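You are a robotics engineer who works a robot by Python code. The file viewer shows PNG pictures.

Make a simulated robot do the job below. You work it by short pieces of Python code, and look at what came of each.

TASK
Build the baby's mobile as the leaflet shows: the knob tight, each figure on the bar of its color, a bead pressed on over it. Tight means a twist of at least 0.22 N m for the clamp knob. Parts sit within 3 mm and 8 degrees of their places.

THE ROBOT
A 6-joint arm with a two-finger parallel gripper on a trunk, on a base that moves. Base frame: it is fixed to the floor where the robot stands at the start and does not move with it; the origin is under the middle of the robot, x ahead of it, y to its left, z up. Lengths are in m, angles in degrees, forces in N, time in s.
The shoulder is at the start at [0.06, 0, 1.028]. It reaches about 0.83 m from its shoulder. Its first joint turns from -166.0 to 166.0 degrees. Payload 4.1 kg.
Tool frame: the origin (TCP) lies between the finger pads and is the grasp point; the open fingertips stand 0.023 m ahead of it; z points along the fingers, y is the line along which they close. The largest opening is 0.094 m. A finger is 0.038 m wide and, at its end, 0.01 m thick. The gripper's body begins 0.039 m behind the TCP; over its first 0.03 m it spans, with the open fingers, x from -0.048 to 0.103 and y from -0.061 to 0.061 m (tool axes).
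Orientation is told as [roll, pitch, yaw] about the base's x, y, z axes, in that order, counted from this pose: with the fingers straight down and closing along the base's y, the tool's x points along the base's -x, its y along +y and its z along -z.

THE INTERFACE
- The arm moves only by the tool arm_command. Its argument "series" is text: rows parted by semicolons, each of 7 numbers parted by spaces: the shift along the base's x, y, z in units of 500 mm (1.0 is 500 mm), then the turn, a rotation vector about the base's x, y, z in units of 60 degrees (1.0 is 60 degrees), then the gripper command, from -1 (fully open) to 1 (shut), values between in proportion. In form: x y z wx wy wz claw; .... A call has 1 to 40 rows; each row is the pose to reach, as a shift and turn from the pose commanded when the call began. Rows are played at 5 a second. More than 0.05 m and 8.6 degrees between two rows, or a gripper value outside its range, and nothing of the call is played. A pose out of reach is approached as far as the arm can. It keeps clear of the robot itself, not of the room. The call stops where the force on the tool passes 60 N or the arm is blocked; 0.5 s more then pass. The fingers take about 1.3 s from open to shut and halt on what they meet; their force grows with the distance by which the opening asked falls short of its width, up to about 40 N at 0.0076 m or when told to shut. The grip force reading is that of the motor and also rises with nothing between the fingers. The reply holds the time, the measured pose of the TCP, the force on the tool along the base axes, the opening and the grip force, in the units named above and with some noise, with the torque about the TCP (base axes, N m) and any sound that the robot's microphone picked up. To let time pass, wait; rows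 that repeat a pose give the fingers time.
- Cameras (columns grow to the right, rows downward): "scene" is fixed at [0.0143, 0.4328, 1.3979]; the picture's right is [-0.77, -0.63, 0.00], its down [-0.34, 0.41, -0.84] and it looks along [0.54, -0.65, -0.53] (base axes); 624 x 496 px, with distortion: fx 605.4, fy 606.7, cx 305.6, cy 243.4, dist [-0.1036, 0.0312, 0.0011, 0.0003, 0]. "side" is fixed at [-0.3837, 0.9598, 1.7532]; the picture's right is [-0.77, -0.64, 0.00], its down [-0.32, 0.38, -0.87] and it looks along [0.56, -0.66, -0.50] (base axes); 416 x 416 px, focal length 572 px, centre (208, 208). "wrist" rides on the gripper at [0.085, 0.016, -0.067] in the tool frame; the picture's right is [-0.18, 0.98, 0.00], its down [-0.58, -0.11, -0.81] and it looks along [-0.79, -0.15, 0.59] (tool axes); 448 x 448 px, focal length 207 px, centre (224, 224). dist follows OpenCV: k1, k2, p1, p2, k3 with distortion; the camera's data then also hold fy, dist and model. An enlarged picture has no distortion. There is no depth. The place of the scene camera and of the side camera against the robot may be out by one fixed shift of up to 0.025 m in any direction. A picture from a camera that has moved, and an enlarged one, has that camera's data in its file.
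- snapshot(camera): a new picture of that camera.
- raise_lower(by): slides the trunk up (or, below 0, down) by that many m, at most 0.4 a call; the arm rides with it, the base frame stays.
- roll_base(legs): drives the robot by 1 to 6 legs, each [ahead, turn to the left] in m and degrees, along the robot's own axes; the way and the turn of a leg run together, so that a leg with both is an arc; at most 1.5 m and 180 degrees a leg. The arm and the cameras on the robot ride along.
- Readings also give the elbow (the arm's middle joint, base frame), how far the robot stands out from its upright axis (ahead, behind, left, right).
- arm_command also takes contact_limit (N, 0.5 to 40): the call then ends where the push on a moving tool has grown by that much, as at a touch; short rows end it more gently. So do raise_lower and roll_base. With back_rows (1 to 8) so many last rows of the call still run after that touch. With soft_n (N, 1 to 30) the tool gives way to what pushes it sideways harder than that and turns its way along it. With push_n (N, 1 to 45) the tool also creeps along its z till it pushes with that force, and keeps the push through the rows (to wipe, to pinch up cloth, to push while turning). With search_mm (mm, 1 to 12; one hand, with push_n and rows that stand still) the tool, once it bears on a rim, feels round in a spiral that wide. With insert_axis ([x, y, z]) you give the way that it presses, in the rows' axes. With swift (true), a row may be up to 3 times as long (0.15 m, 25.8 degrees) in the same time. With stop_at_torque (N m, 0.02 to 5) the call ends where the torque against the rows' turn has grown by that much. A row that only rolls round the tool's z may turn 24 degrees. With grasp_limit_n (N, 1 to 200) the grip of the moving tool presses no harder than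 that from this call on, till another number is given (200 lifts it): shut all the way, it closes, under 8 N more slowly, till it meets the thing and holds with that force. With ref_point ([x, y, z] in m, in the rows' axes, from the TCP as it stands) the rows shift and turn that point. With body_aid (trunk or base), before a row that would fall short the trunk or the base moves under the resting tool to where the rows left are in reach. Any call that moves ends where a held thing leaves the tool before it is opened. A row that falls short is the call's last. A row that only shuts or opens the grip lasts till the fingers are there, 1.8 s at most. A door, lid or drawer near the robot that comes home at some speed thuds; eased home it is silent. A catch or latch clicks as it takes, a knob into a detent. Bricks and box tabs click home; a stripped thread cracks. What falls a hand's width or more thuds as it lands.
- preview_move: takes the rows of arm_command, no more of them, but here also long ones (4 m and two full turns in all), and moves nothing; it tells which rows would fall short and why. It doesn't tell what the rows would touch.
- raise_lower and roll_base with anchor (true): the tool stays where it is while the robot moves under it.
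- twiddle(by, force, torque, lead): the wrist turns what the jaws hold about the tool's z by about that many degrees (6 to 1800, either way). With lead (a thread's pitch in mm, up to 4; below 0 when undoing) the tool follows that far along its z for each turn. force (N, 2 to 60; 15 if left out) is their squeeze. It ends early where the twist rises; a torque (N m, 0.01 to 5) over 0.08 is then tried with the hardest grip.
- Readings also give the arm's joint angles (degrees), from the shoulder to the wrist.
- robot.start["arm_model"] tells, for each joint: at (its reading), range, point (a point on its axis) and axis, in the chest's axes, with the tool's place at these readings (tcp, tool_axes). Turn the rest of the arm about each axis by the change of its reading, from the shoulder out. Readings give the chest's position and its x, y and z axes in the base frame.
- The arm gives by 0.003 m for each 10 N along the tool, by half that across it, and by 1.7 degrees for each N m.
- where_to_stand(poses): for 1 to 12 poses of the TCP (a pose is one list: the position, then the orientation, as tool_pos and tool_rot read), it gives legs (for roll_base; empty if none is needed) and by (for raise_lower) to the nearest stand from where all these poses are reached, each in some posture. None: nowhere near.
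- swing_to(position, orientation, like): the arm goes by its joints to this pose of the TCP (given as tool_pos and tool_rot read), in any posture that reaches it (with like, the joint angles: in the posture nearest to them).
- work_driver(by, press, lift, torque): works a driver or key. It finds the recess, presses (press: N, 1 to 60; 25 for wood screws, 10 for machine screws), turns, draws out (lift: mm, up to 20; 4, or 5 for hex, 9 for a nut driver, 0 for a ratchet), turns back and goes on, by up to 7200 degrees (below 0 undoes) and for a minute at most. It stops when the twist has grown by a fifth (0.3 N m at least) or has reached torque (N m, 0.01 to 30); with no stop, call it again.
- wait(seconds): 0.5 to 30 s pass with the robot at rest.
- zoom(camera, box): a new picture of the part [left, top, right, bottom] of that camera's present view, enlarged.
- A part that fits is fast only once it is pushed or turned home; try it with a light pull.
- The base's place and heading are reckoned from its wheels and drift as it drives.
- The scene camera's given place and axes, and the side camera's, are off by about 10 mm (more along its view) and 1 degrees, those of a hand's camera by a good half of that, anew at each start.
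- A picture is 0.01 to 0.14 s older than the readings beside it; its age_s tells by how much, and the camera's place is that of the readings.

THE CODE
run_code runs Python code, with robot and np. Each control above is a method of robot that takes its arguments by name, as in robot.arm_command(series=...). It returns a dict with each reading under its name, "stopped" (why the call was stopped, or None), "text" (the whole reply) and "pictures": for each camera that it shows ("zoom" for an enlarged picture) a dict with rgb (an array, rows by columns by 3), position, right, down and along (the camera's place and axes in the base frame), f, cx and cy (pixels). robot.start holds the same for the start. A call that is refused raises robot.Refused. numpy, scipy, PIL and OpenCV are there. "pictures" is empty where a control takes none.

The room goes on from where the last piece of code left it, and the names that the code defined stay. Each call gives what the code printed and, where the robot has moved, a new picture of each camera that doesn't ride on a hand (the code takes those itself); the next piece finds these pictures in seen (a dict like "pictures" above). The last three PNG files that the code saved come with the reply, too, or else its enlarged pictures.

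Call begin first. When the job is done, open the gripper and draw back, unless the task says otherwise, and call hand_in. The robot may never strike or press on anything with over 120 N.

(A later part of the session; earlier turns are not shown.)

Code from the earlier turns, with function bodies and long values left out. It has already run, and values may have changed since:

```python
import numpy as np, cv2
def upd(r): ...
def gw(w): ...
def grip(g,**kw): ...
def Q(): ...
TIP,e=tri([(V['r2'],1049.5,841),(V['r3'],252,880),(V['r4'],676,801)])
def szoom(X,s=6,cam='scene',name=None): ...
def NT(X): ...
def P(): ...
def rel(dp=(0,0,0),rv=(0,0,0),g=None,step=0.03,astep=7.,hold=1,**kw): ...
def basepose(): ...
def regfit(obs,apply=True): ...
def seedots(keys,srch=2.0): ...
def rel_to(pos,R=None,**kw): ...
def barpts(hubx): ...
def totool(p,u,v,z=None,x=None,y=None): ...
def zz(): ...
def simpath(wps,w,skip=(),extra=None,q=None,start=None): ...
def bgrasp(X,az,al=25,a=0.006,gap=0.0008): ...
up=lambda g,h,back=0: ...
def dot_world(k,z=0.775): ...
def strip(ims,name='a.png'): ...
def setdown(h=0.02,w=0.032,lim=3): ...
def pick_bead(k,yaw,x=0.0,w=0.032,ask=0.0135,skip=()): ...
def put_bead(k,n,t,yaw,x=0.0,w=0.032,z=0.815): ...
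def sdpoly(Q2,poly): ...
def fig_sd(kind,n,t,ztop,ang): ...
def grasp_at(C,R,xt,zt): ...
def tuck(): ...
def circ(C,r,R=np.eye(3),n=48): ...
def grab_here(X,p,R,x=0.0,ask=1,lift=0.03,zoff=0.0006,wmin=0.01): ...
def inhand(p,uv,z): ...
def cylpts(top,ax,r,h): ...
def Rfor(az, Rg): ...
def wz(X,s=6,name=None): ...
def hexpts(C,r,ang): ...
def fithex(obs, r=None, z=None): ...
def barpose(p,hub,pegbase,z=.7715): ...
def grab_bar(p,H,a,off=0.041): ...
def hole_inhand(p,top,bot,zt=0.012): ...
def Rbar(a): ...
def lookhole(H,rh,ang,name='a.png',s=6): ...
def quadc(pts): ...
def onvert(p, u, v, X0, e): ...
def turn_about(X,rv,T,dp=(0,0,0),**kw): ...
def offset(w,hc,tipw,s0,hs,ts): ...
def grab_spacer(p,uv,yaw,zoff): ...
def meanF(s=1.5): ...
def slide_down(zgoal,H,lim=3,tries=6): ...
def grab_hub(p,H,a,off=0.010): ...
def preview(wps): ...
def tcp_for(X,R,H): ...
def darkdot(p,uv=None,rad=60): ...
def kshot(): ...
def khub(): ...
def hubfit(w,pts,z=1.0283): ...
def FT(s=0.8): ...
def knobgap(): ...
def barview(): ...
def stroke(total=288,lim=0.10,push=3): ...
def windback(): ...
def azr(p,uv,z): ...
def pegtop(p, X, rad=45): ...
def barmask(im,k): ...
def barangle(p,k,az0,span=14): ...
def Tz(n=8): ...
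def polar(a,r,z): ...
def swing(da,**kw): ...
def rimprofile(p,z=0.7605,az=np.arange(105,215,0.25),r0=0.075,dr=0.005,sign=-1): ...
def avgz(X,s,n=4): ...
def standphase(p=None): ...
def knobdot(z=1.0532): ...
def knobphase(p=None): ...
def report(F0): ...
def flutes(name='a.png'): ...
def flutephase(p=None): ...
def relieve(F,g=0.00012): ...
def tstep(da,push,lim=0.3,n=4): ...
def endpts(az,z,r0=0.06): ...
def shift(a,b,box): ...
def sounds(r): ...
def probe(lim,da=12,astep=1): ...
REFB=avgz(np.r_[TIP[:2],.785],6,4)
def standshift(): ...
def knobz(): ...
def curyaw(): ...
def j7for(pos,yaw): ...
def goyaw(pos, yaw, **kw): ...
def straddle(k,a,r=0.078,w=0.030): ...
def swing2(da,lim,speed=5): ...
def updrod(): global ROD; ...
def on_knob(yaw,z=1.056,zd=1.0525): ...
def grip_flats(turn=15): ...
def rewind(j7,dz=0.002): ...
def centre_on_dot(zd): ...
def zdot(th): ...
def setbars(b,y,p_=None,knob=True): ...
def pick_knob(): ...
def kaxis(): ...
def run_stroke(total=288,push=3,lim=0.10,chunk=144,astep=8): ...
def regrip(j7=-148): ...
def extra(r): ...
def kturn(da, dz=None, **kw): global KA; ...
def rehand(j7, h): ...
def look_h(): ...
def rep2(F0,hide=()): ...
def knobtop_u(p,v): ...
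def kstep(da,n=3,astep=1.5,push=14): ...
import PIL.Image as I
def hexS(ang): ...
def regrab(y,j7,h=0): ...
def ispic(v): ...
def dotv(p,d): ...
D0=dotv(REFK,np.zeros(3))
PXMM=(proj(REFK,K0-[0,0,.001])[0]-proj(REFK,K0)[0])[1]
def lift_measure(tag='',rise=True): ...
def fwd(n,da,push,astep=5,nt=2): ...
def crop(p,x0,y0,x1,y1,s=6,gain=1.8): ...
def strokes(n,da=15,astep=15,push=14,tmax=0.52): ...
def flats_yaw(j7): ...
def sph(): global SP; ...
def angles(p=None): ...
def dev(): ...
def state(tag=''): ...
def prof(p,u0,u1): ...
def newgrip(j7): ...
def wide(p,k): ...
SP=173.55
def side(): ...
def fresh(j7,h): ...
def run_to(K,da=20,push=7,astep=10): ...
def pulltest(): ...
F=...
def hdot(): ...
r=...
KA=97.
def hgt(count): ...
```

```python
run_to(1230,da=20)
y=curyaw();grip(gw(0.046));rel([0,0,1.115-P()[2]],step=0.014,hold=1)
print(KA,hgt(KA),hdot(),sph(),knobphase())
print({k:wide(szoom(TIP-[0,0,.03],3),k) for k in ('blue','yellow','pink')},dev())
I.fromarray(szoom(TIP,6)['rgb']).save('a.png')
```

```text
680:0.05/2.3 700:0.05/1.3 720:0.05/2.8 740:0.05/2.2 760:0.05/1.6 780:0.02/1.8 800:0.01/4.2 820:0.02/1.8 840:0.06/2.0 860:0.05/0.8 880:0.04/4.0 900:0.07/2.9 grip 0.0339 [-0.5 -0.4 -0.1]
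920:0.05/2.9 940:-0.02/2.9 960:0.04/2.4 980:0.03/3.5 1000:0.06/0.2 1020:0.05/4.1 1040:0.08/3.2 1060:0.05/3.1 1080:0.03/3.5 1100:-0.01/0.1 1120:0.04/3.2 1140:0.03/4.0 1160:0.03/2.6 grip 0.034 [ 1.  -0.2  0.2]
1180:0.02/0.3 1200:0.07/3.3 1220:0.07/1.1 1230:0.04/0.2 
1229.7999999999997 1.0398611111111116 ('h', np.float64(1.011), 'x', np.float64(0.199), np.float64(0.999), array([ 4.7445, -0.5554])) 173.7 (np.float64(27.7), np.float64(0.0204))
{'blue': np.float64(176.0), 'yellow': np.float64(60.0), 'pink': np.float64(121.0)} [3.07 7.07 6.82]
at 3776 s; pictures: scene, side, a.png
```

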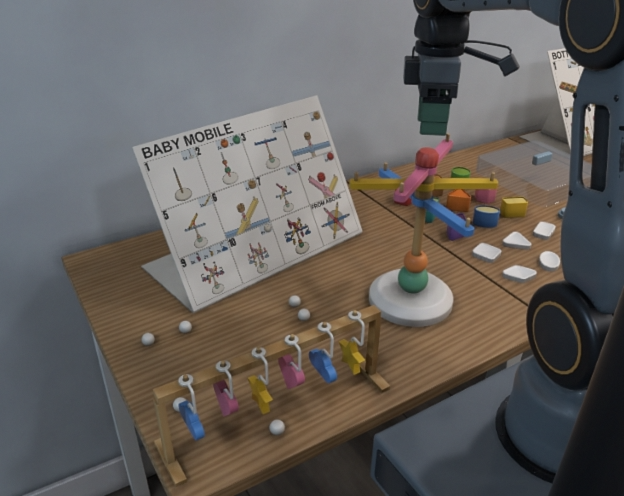

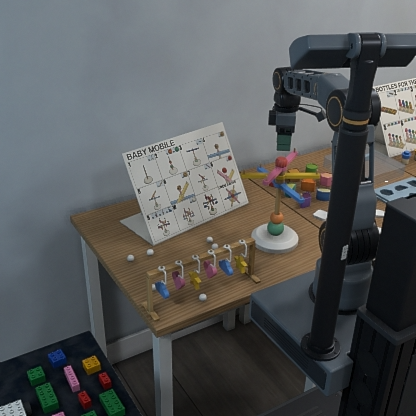

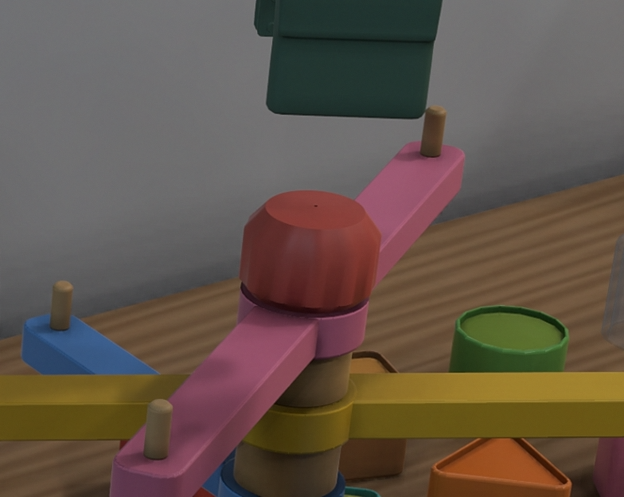

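```python
setbars(176.7,240.7,300.5,knob=False)
def on_pink(j7=0,h=0):
    pk=SP-60+dev()[2];y0=curyaw()+(Q()[5]-j7);yy=y0+((pk+90-y0+90)%180-90)
    on_knob(yy,1.056+h/1000,1.053+h/1000);r=rel([0,0,-0.009],step=0.001,contact_limit=3,hold=1);print('touch',P(),Q()[5],bool(r['stopped']))
on_pink(0,1.0)
I.fromarray(szoom(TIP,6)['rgb']).save('b.png')
rel([0,0,0],hold=6,push_n=12)
for i in range(3):
    r=rel([0,0,0],[0,0,-2.2],astep=1,hold=1,push_n=12);state(r['wrist_torque'][2])
rel([0,0,0],hold=10,push_n=35);state()
rel([0,0,0.02],step=0.002,hold=0);rel([0,0,1.115-P()[2]],step=0.014,hold=1);print(dev(),hdot())
I.fromarray(szoom(TIP,6)['rgb']).save('a.png')
```

```text
touch [ 0.4278 -0.3687  1.0509] -44.2 True
-0.01 t 3789.2 KA 1229.8 T 0.012 [ 0.  -0.5 11.5] 0.0459 [1.58 5.58 4.71] 173.67 []
0.02 t 3792.7 KA 1229.8 T 0.01 [-0.4  0.  13.6] 0.0459 [0.34 4.09 2.59] 173.66 []
0.0 t 3796.3 KA 1229.8 T 0.005 [-0.1  0.  11.2] 0.0459 [-0.66  2.34  0.47] 173.66 []
 t 3801.2 KA 1229.8 T 0.015 [-2.6  2.2 35.2] 0.0459 [-0.68  2.32  0.57] 173.68 []
[-0.41  2.34  0.59] ('h', np.float64(0.961), 'x', np.float64(0.222), np.float64(0.965), array([ 4.8305, -0.599 ]))
at 3805 s; pictures: scene, side, b.png, a.png
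```

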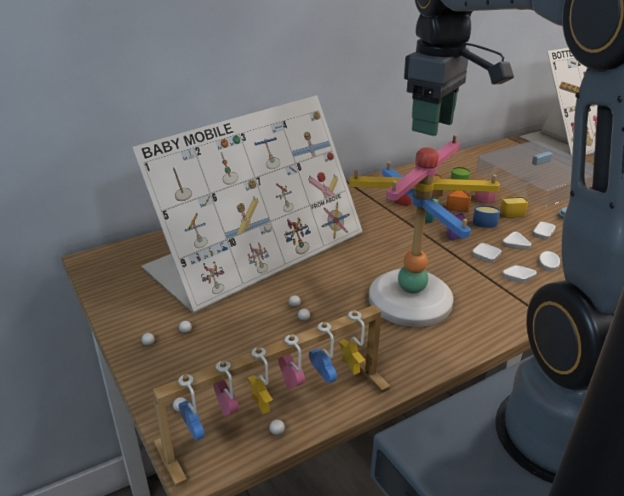

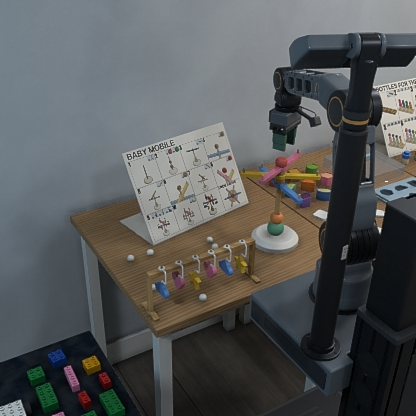

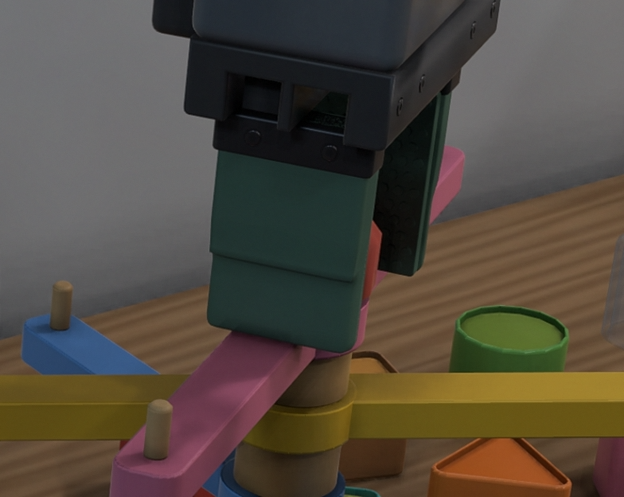

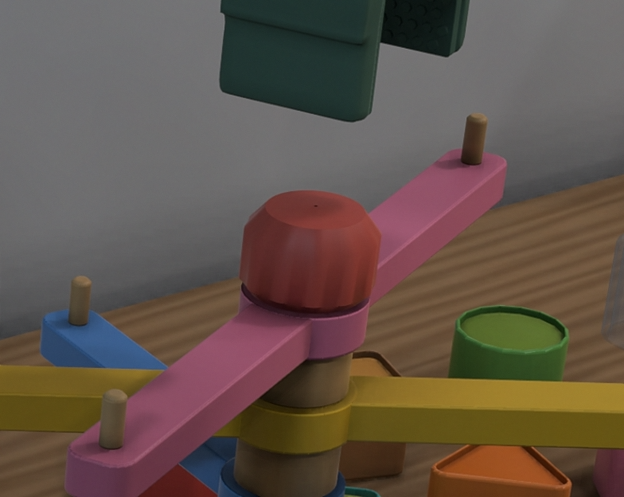

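```python
d=dev();setbars(SP+d[0],SP+60+d[1],SP+120+d[2],knob=False)
fresh(-130,1.0);rel([0,0,0],hold=4,push_n=12);run_to(1310,da=20,push=12);state()
while KA<1452:
    r=kturn(15,dz=0,astep=15,push_n=12);F=np.array(r['contact_force'])
    if np.hypot(*F[:2])>2: side()
    T,F,d,w_=state(r['wrist_torque'][2])
    if T>0.2: break
I.fromarray(barview()).save('a.png')
```

```text
grip 0.0339 [ 1.9 -0.3  0.5]
1249:0.04/1.0 1270:0.05/2.5 1290:0.03/0.2 1309:0.04/0.4 
 t 3825.0 KA 1309.4 T 0.023 [ 0.3 -0.  11.1] 0.0339 [-0.18  2.32  0.69] 173.68 []
0.04 t 3828.2 KA 1324.6 T 0.025 [-1.2  2.2 11.2] 0.0339 [-0.16  2.59  0.59] 173.66 []
0.07 t 3831.4 KA 1339.6 T 0.042 [-1.3  2.2 11.1] 0.0339 [-0.16  2.34  0.59] 173.66 []
0.04 t 3838.3 KA 1354.5 T -0.012 [ 0.5 -0.2 11.3] 0.0339 [-0.17  2.33  0.21] 173.67 []
0.03 t 3841.5 KA 1369.2 T 0.02 [ 0.4  0.1 13.5] 0.0339 [-0.41  1.59 -0.66] 173.66 []
0.1 t 3844.7 KA 1384.4 T -0.0 [ 0.4 -0.  11.1] 0.0339 [-0.67  1.33 -1.29] 173.67 []
0.08 t 3849.4 KA 1398.9 T 0.07 [-0.   1.1 13.1] 0.0339 [-0.69  1.06 -1.94] 173.69 []
0.12 t 3852.5 KA 1413.8 T 0.088 [-0.   0.7 13.2] 0.0339 [-0.64  0.86 -2.39] 173.64 []
0.11 t 3858.2 KA 1428.9 T 0.103 [-0.   0.8 11.1] 0.0339 [-0.67  0.58 -2.67] 173.67 []
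0.15 t 3861.3 KA 1443.4 T 0.128 [ 2.2 -1.9 11.7] 0.0339 [-0.91 -0.16 -3.16] 173.66 []
0.13 t 3866.0 KA 1458.3 T 0.13 [ 0.5 -0.1 11.5] 0.0339 [-0.91 -0.16 -3.41] 173.66 []
at 3866 s; pictures: scene, side, a.png
```

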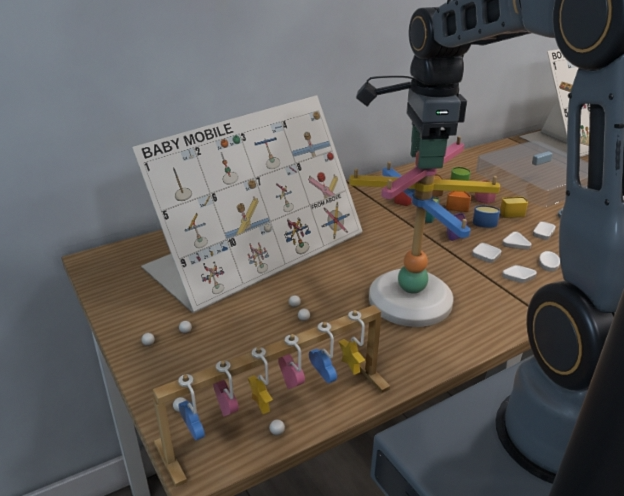

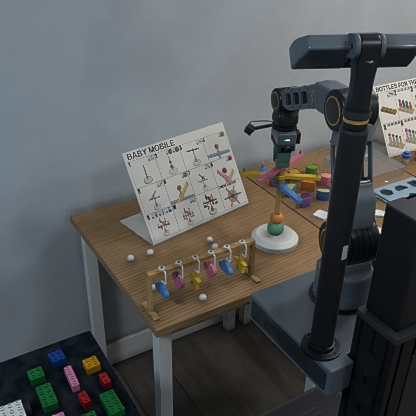

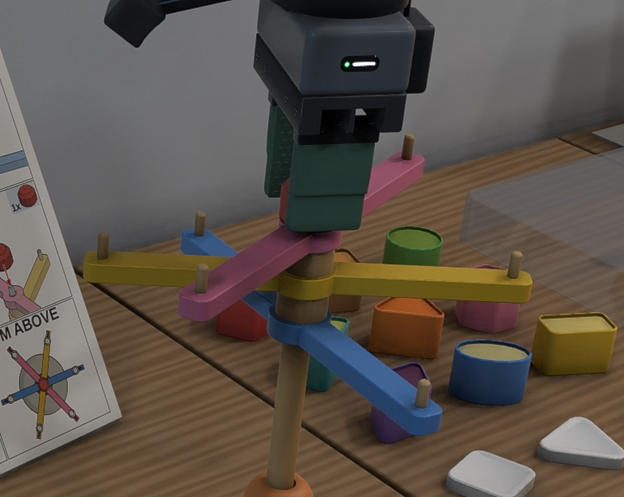

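```python
upd(robot.wait(seconds=5));state()
for i in range(3):
    r=kturn(-1.5,dz=0,astep=0.5,push_n=12);state(r['wrist_torque'][2])
for i in range(4):
    r=kturn(1.5,dz=0,astep=0.5,push_n=12);state(r['wrist_torque'][2])
print(P())
I.fromarray(szoom(TIP,6)['rgb']).save('a.png')
```

```text
t 3873.5 KA 1458.3 T 0.12 [ 0.1 -0.1 11.4] 0.0339 [-0.64  0.11 -3.14] 173.64 []
-0.03 t 3877.1 KA 1457.1 T 0.03 [-0.4  0.8 13.2] 0.0339 [-0.39  0.86 -1.89] 173.64 []
-0.08 t 3880.6 KA 1455.9 T -0.025 [ 0.4  0.1 11.1] 0.0339 [-0.14  1.61 -0.64] 173.64 []
-0.08 t 3884.1 KA 1454.7 T -0.042 [ 0.3  0.1 13.5] 0.0339 [0.1  2.35 0.35] 173.65 []
0.07 t 3887.6 KA 1455.7 T 0.042 [ 0.4  0.1 13.6] 0.0339 [-0.1   1.65 -0.6 ] 173.6 []
0.12 t 3891.1 KA 1457.3 T 0.07 [-0.6  0.7 10.8] 0.0339 [-0.4   0.85 -1.78] 173.65 []
0.14 t 3894.6 KA 1458.5 T 0.088 [-0.4  0.7 10.8] 0.0339 [-0.64  0.61 -2.39] 173.64 []
0.15 t 3898.1 KA 1459.8 T 0.118 [ 0.4  0.1 11.3] 0.0339 [-0.64  0.36 -2.89] 173.64 []
[ 0.4321 -0.3665  1.0564]
at 3898 s; pictures: scene, side, a.png
```

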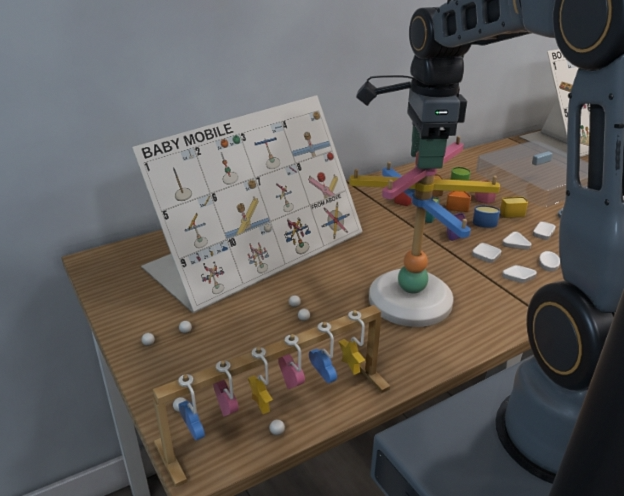

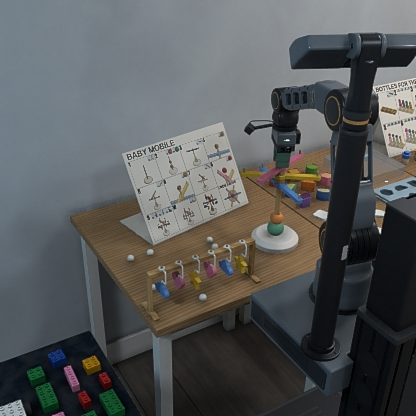

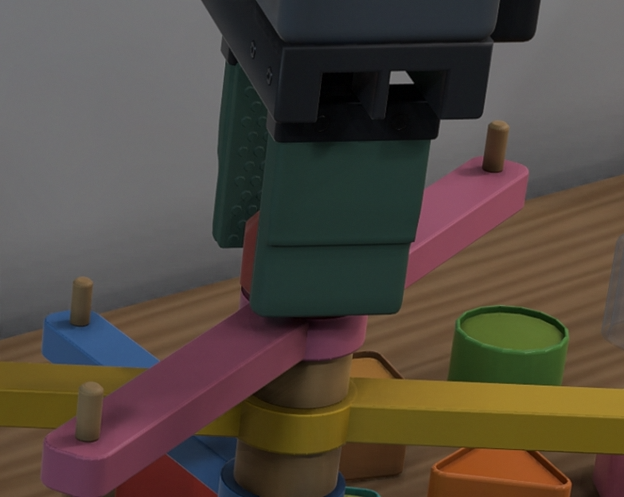

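```python
SP+=7.5
y=curyaw();grip(gw(0.046));rel([0,0,1.115-P()[2]],step=0.014,hold=1);print(dev(),hdot(),knobphase())
on_pink(-20,0.25)
rel([0,0,0],hold=16,push_n=42);state()
for i in range(4):
    r=rel([0,0,0],[0,0,3.5],astep=1,hold=1,push_n=42);T,F,d,w_=state(r['wrist_torque'][2])
rel([0,0,0.025],step=0.002,hold=0);rel([0,0,1.115-P()[2]],step=0.014,hold=1);print(dev(),hdot(),knobphase())
I.fromarray(szoom(TIP,6)['rgb']).save('a.png')
```

```text
[ -8.12  -6.87 -10.12] ('h', np.float64(0.201), 'x', np.float64(0.219), np.float64(0.2), array([ 4.8377, -0.6165])) (np.float64(7.9), np.float64(0.0172))
touch [ 0.4306 -0.3694  1.0496] -34.7 True
 t 3919.0 KA 1459.8 T 0.048 [-0.5  0.1 41. ] 0.0463 [-8.13 -6.88 -9.63] 181.13 []
-0.06 t 3922.9 KA 1459.8 T -0.017 [-0.4 -0.3 41.1] 0.0463 [-6.86 -5.86 -6.86] 181.11 []
-0.08 t 3926.7 KA 1459.8 T -0.025 [-0.8 -0.2 43.3] 0.0463 [-5.15 -3.65 -3.4 ] 181.15 []
-0.08 t 3930.6 KA 1459.8 T -0.015 [-0.6 -0.3 43.3] 0.0463 [-3.63 -1.88 -0.13] 181.13 []
-0.05 t 3934.7 KA 1459.8 T -0.045 [-0.4 -0.2 41.1] 0.0463 [-1.88  0.12  3.25] 181.13 []
[-1.65  0.35  3.47] ('h', np.float64(0.298), 'x', np.float64(0.169), np.float64(0.346), array([ 4.7438, -0.5665])) (np.float64(17.2), np.float64(0.0181))
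at 3939 s; pictures: scene, side, a.png
```

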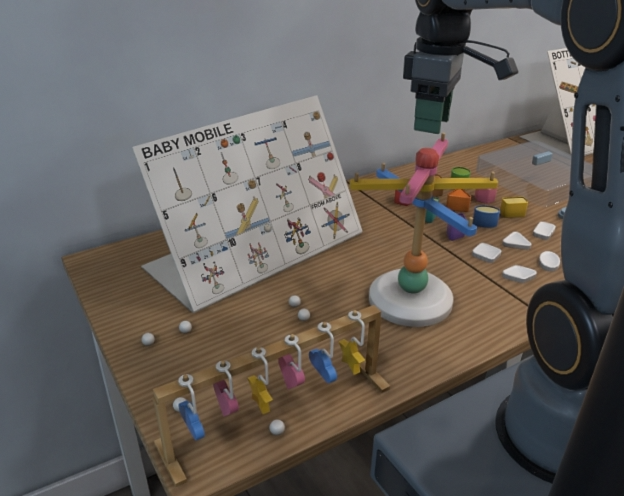

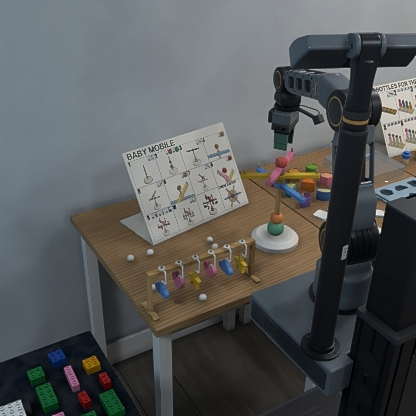

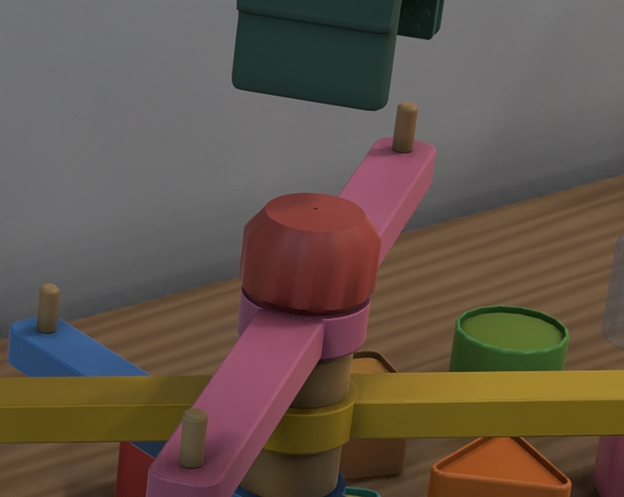

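```python
KA=1450.5;d=dev();setbars(SP+d[0],SP+60+d[1],SP+120+d[2],knob=False)
fresh(-100,0.3);rel([0,0,0],hold=6,push_n=15)
for i in range(12):
    r=kturn(15 if KA<1535 else 10,dz=0,astep=7.5 if KA<1535 else 5,push_n=15);F=np.array(r['contact_force'])
    if np.hypot(*F[:2])>3: side()
    d=dev();print(round(KA),r['wrist_torque'][2],r['width'],F,d,round(SP,2),extra(r))
    if r['wrist_torque'][2]>0.5 or r['width']>0.0344 or d[2]<-19 or extra(r): break
state()
I.fromarray(barview()).save('a.png')
```

```text
grip 0.0344 [ 2.3 -0.4  0.6]
1465 0.11 0.0341 [ 3.1  1.2 15.7] [ -1.93  -0.68 -12.68] 181.18 []
1480 0.06 0.034 [-0.7  0.2 13.1] [ -2.41  -1.91 -13.66] 181.16 []
1494 0.19 0.034 [-0.4  0.2 12.8] [-2.9 -3.4 -2.4] 181.15 []
1509 0.1 0.034 [-1.1  0.7 16.4] [-3.88 -5.13 -5.  ] 181.13 []
1525 0.18 0.034 [-1.4  2.4 15.3] [-4.63 -6.88 -8.  ] 181.13 []
1539 0.29 0.0338 [-2.3  1.9 13.2] [ -5.14  -8.39 -10.26] 181.14 []
1549 0.33 0.0338 [-2.1  1.4 15.5] [ -5.62  -9.62 -11.87] 181.12 []
1559 0.37 0.0338 [ 0.3  3.9 14.5] [ -5.59  -9.59 -13.09] 181.09 []
1569 0.42 0.0338 [ 0.8 -0.3 15.8] [ -5.87 -10.12 -14.12] 181.12 []
1579 0.49 0.0338 [ 0.6 -0.4 15.5] [ -6.11 -10.61 -15.24] 181.11 []
1588 0.52 0.0345 [ 2.6  3.  12.4] [ -5.99 -10.49 -15.62] 180.74 []
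 t 3971.8 KA 1588.3 T 0.402 [-0.1  0.7 13.1] 0.0345 [ -5.99  -9.74 -15.49] 180.74 []
at 3972 s; pictures: scene, side, a.png
```

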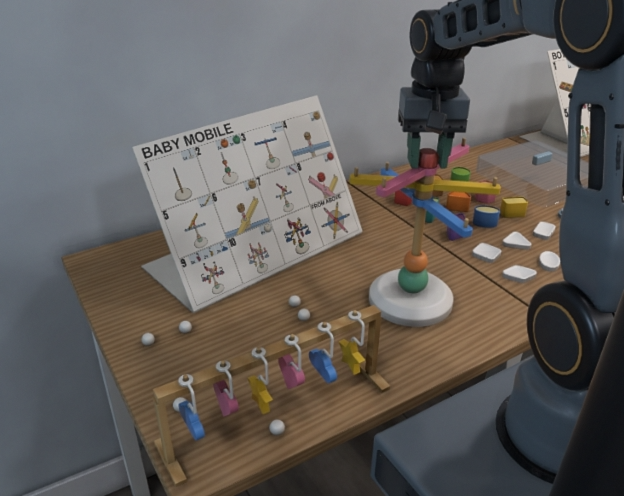

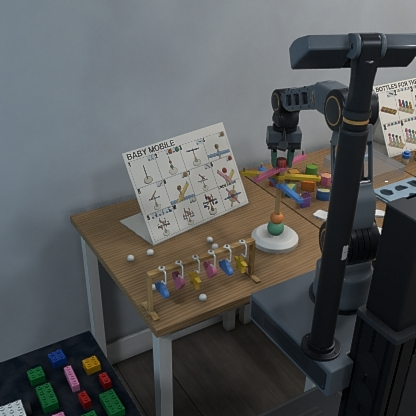

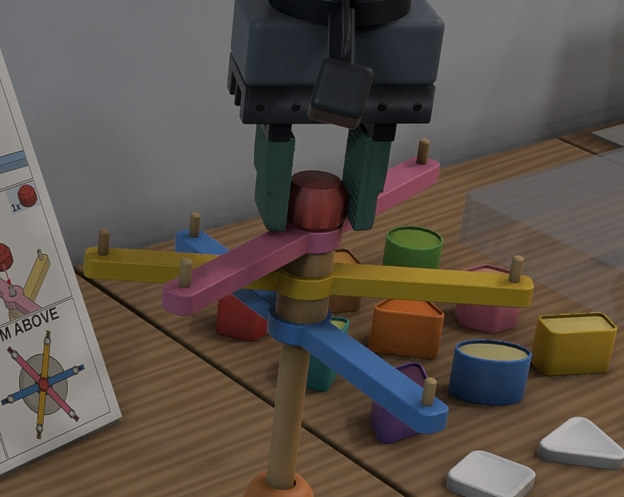

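```python
y=curyaw();grip(gw(0.046));rel([0,0,1.115-P()[2]],step=0.014,hold=1);print(dev(),hdot(),knobphase())
post0=avgz(np.r_[TIP[:2],.90],6,3)
a=30*round((Q()[5]+90)/30);on_knob(y+a+6,1.056,1.053);r=grip(1);print(r['width'],Q()[5]);side()
rel([0,0,0],hold=3,push_n=2);KA=1582.
for i in range(4):
    r=rel([0,0,0],[0,0,-2],astep=1,hold=1);F=side();print(r['wrist_torque'][2],r['width'],F,dev(),round(SP,2))
I.fromarray(barview()).save('a.png')
```

```text
[ -5.51  -9.26 -14.38] ('h', np.float64(-0.113), 'x', np.float64(0.206), np.float64(-0.115), array([ 4.9745, -0.7634])) (np.float64(15.4), np.float64(0.0174))
0.0342 -110.4
0.34 0.0342 [ 0.21 -0.29  2.94] [ -5.65  -9.15 -14.78] 180.15
0.29 0.0342 [ 0.17 -0.59  3.44] [ -5.62  -9.12 -14.62] 178.37
0.45 0.0343 [ 0.01 -0.07  3.73] [ -5.41  -9.16 -14.41] 176.91
0.51 0.0343 [ 0.22 -0.57  3.19] [ -5.45  -8.7  -14.07] 174.7
at 3993 s; pictures: scene, side, a.png
```

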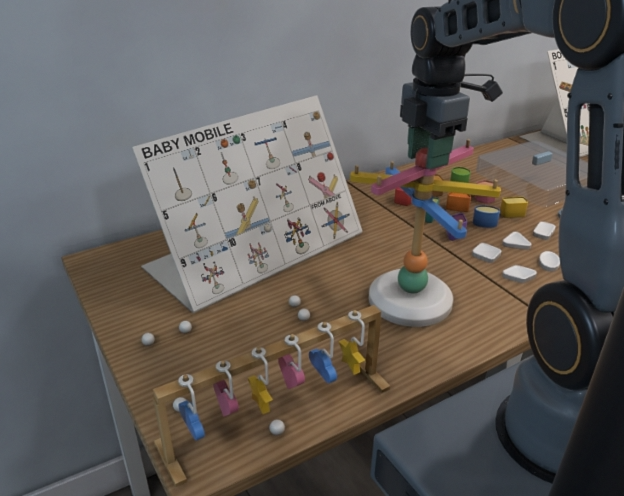

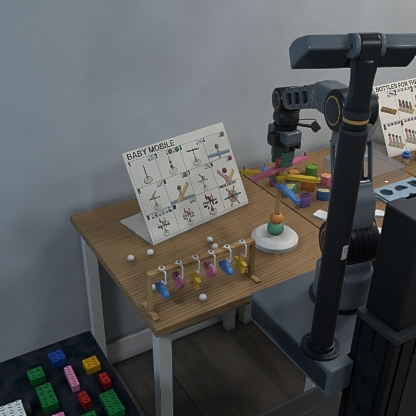

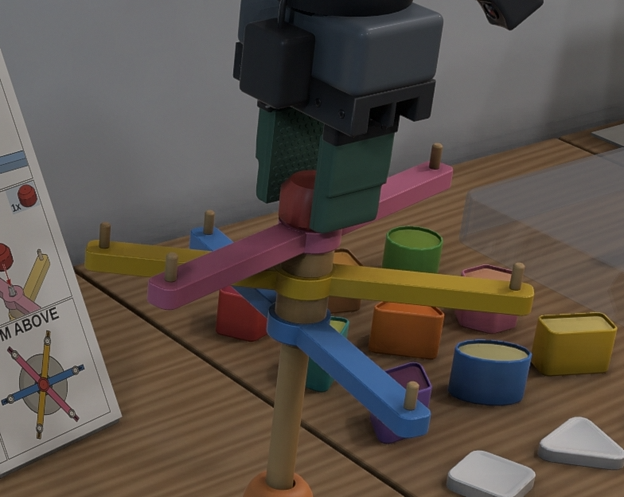

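```python
def setF(f,tol=1.3):
    for i in range(6):
        F=np.array(upd(robot.wait(seconds=0.5))['mean force'])
        if abs(F[2]-f)<tol: break
        rel([0,0,np.clip((F[2]-f)*0.0002,-0.001,0.001)],hold=1)
    return F
print(setF(-3.5))
for i in range(12):
    j0=Q()[5];r=rel([0,0,0],[0,0,-7.5],astep=2.5,hold=1);SP-=Q()[5]-j0;F=side();F=setF(-3.5,2);print(r['wrist_torque'][2],r['width'],F,sph(),extra(r))
    if r['width']>0.0346 or r['stopped']: break
print(setF(8),dev(),SP,standshift())
I.fromarray(barview()).save('a.png')
```

```text
[-0.41  0.28 -2.79]
0.25 0.0343 [ 0.21  0.38 -3.32] 166.96 []
0.16 0.0343 [-0.65 -0.07 -3.01] 159.7 []
0.25 0.0343 [ 0.03  0.98 -2.93] 152.43 []
0.27 0.0343 [-0.11  0.17 -2.84] 144.75 []
0.2 0.0343 [-0.55 -0.11 -3.16] 137.3 []
0.12 0.0343 [ 2.39 -0.86 -2.57] 129.16 []
0.25 0.0343 [-0.7  0.6 -3. ] 122.24 []
0.25 0.0343 [-0.6   0.32 -3.17] 114.83 []
0.11 0.0343 [-0.64  0.56 -3.26] 107.39 []
0.24 0.0342 [-0.15  0.58 -3.2 ] 100.48 []
0.17 0.0342 [-1.21  1.11 -3.48] 92.89 []
0.06 0.0342 [-1.07  0.23 -2.7 ] 85.67 []
[ 1.74 -1.9   7.25] [ -6.17  -7.17 -12.8 ] 85.67 [ 0.006  -0.0048  0.    ]
at 4031 s; pictures: scene, side, a.png
```

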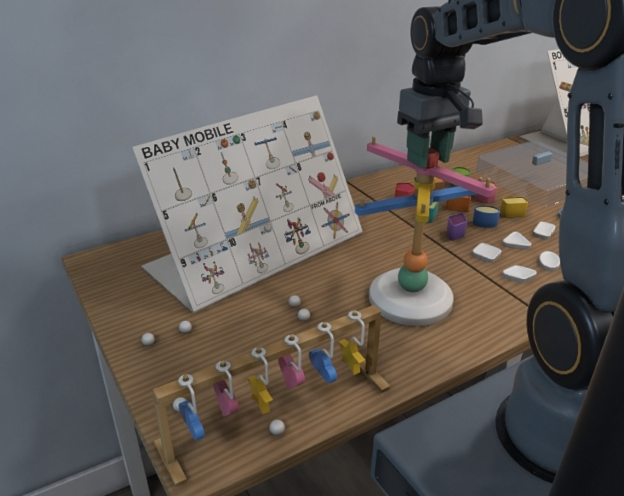

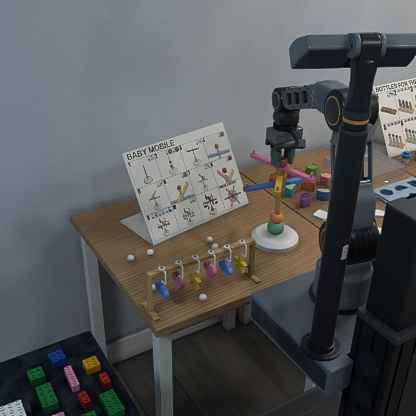

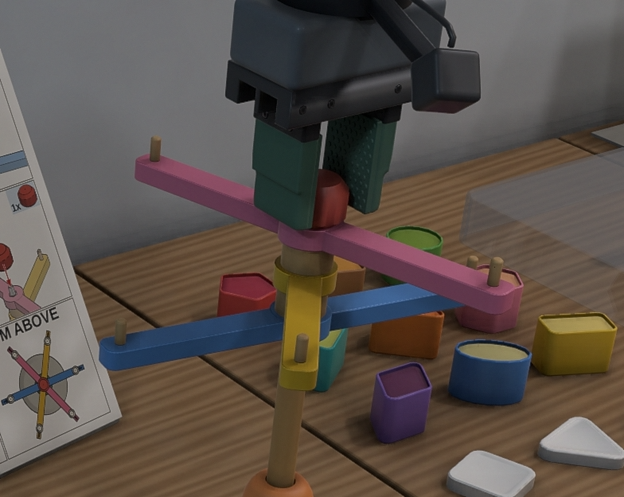

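```python
updrod();rel([0,0,0],hold=5,push_n=14);side();KA=1582.
for i in range(9):
    r=kturn(-2.6,dz=0,astep=0.5,push_n=14);T,F,d,w_=state(r['wrist_torque'][2])
    if np.hypot(*F[:2])>2: side()
    if d[2]>8: break
I.fromarray(barview()).save('a.png')
I.fromarray(np.hstack([REFB['rgb'][:300,200:460],avgz(np.r_[TIP[:2],.785],6,3)['rgb'][:300,200:460]]).astype(np.uint8)).resize((1040,600)).save('b.png')
```

```text
stand shift [ 7.2143 -2.5701]
0.07 t 4040.7 KA 1579.9 T 0.095 [ 0.4 -1.7 15. ] 0.0342 [ -3.45  -5.45 -11.08] 84.95 []
-0.06 t 4044.8 KA 1577.8 T 0.032 [-1.3  0.1 13. ] 0.0342 [-3.21 -4.71 -9.46] 84.96 []
-0.07 t 4048.9 KA 1575.5 T -0.018 [-1.3 -0.3 15.5] 0.0342 [-2.45 -3.45 -7.33] 84.95 []
-0.1 t 4053.1 KA 1573.1 T -0.012 [-1.4  0.  12.9] 0.0339 [-1.7  -1.95 -5.45] 84.95 []
-0.11 t 4057.2 KA 1570.9 T -0.05 [ 0.6 -2.2 12.8] 0.0339 [-1.2  -0.7  -3.45] 84.95 []
-0.12 t 4065.3 KA 1568.5 T -0.028 [ 0.7 -1.6 12.9] 0.0339 [-0.69  0.81 -0.94] 84.94 []
-0.11 t 4069.4 KA 1566.2 T -0.038 [ 0.9 -1.8 13.1] 0.0339 [0.04 2.29 1.42] 84.96 []
-0.14 t 4076.1 KA 1563.7 T -0.04 [-1.   0.6 12.9] 0.0339 [0.81 4.06 4.31] 84.94 []
-0.08 t 4080.3 KA 1561.4 T -0.04 [-1.1  0.7 15.3] 0.0339 [1.31 5.56 6.56] 84.94 []
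at 4080 s; pictures: scene, side, a.png, b.png
```

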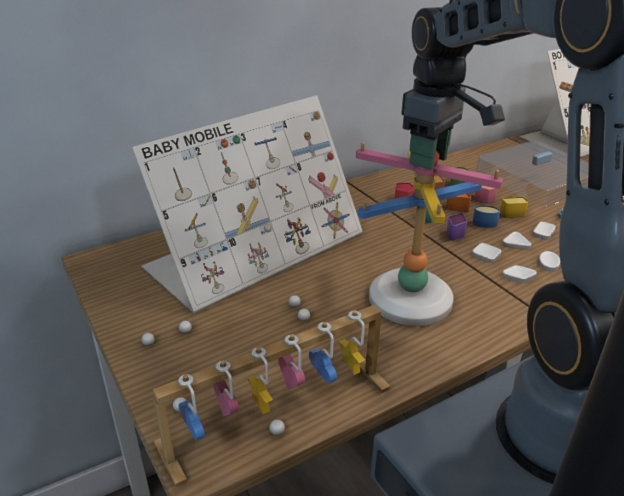

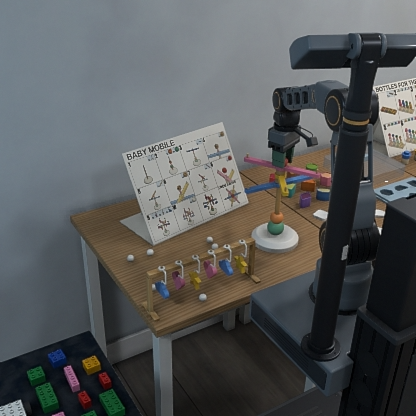

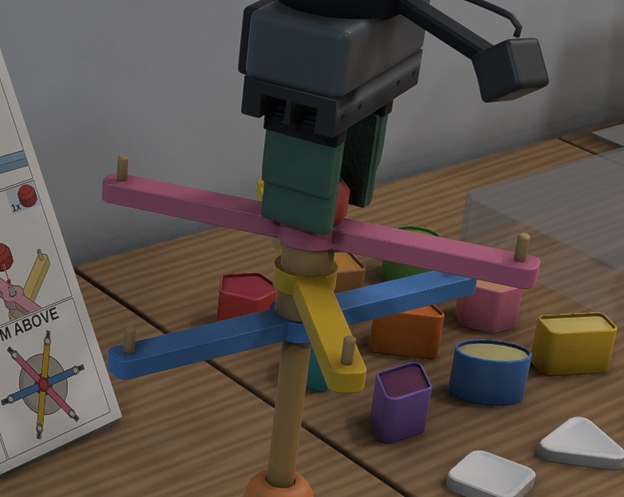

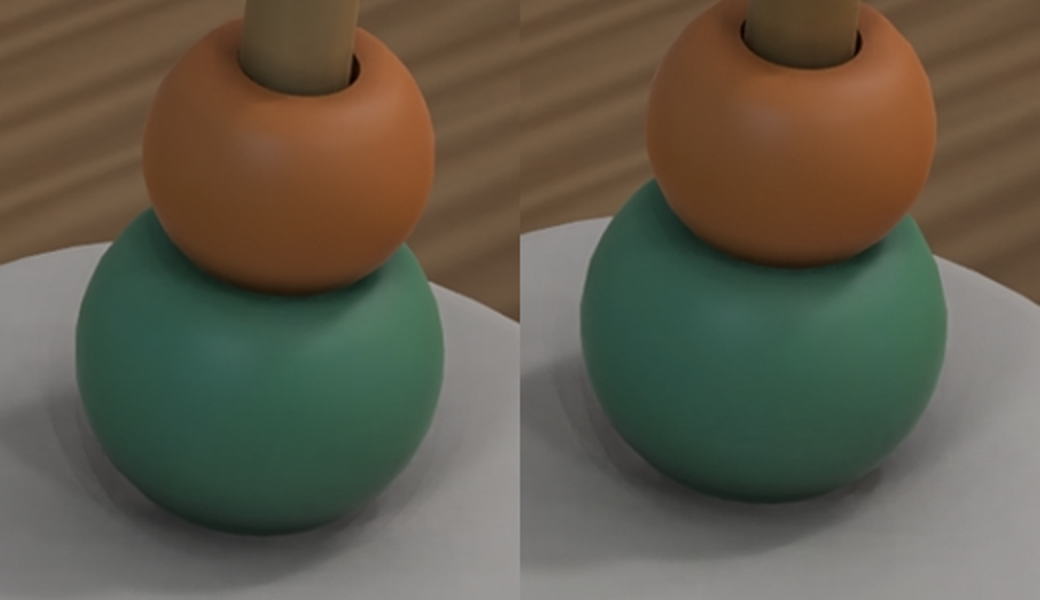

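```python
r=kturn(-2.0,dz=0,astep=0.5,push_n=14);state(r['wrist_torque'][2])
r=kturn(1579.5-KA+0.6,dz=0,astep=7,push_n=14);T,F,d,w_=state(r['wrist_torque'][2])
if np.hypot(*F[:2])>2: side()
for i in range(7):
    if T>0.33: break
    r=kturn(1.0,dz=0,astep=0.5,push_n=14);T,F,d,w_=state(r['wrist_torque'][2])
I.fromarray(barview()).save('a.png')
```

```text
-0.19 t 4084.0 KA 1559.6 T -0.075 [-0.9  0.6 12.9] 0.0339 [2.05 6.55 8.67] 84.95 []
0.39 t 4087.6 KA 1579.1 T 0.092 [-0.8  1.  12.8] 0.0338 [0.55 3.55 3.3 ] 84.95 []
0.41 t 4090.9 KA 1579.3 T 0.375 [-1.   0.4 13. ] 0.0338 [0.55 3.3  2.92] 84.95 []
at 4091 s; pictures: scene, side, a.png
```

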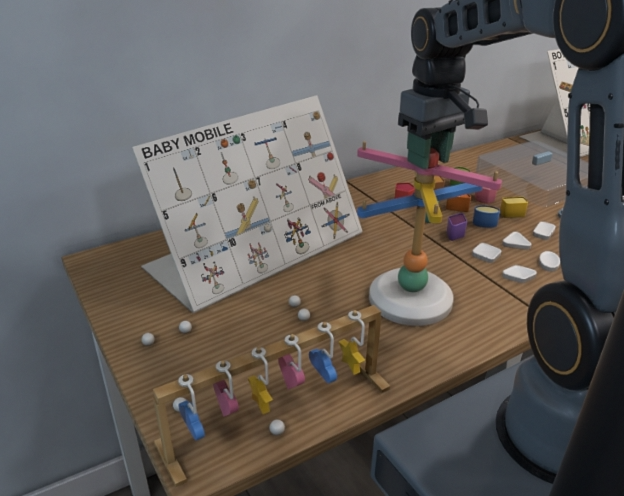

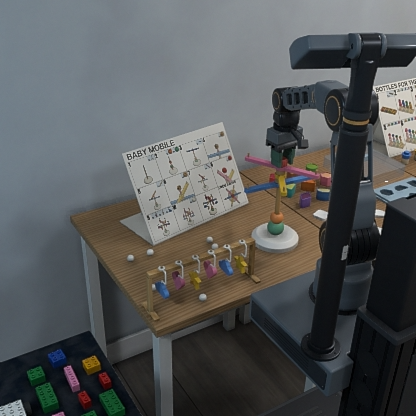

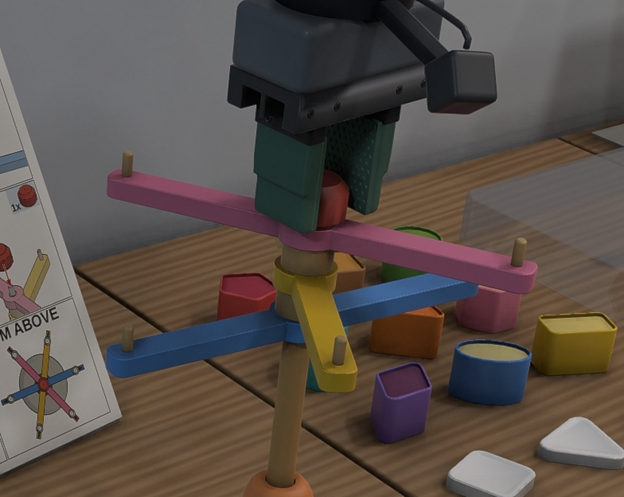

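```python
r=kturn(-1.0,dz=0,astep=0.5,push_n=14);state(r['wrist_torque'][2])
r=kturn(-7.5,dz=0,astep=7.5,push_n=14);T,F,d,w_=state(r['wrist_torque'][2])
if np.hypot(*F[:2])>2: side()
for i in range(12):
    r=kturn(2.0 if KA<1576 else 0.8,dz=0,astep=0.4,push_n=14);T,F,d,w_=state(r['wrist_torque'][2])
    if T>0.33: break
I.fromarray(barview()).save('a.png')
```

```text
-0.04 t 4094.3 KA 1579.2 T 0.03 [-0.9  0.7 15. ] 0.0338 [0.54 3.29 3.04] 84.96 []
-0.26 t 4097.4 KA 1572.6 T -0.053 [-1.1 -0.5 13. ] 0.0338 [1.32 5.07 5.94] 84.93 []
0.14 t 4101.4 KA 1574.0 T 0.082 [-1.   0.8 12.8] 0.0338 [0.77 4.02 4.39] 84.98 []
0.16 t 4105.4 KA 1575.9 T 0.06 [-0.8  0.5 15.3] 0.0338 [0.32 2.82 2.07] 84.93 []
0.14 t 4109.3 KA 1577.5 T 0.08 [-0.8  0.9 12.8] 0.0338 [-0.16  1.84  0.59] 84.91 []
0.12 t 4112.7 KA 1578.3 T 0.112 [-0.9  0.7 12.8] 0.0338 [-0.41  1.34 -0.41] 84.91 []
0.43 t 4116.0 KA 1578.7 T 0.383 [-1.   0.6 12.8] 0.0338 [-0.69  1.06 -0.69] 84.94 []
at 4116 s; pictures: scene, side, a.png
```

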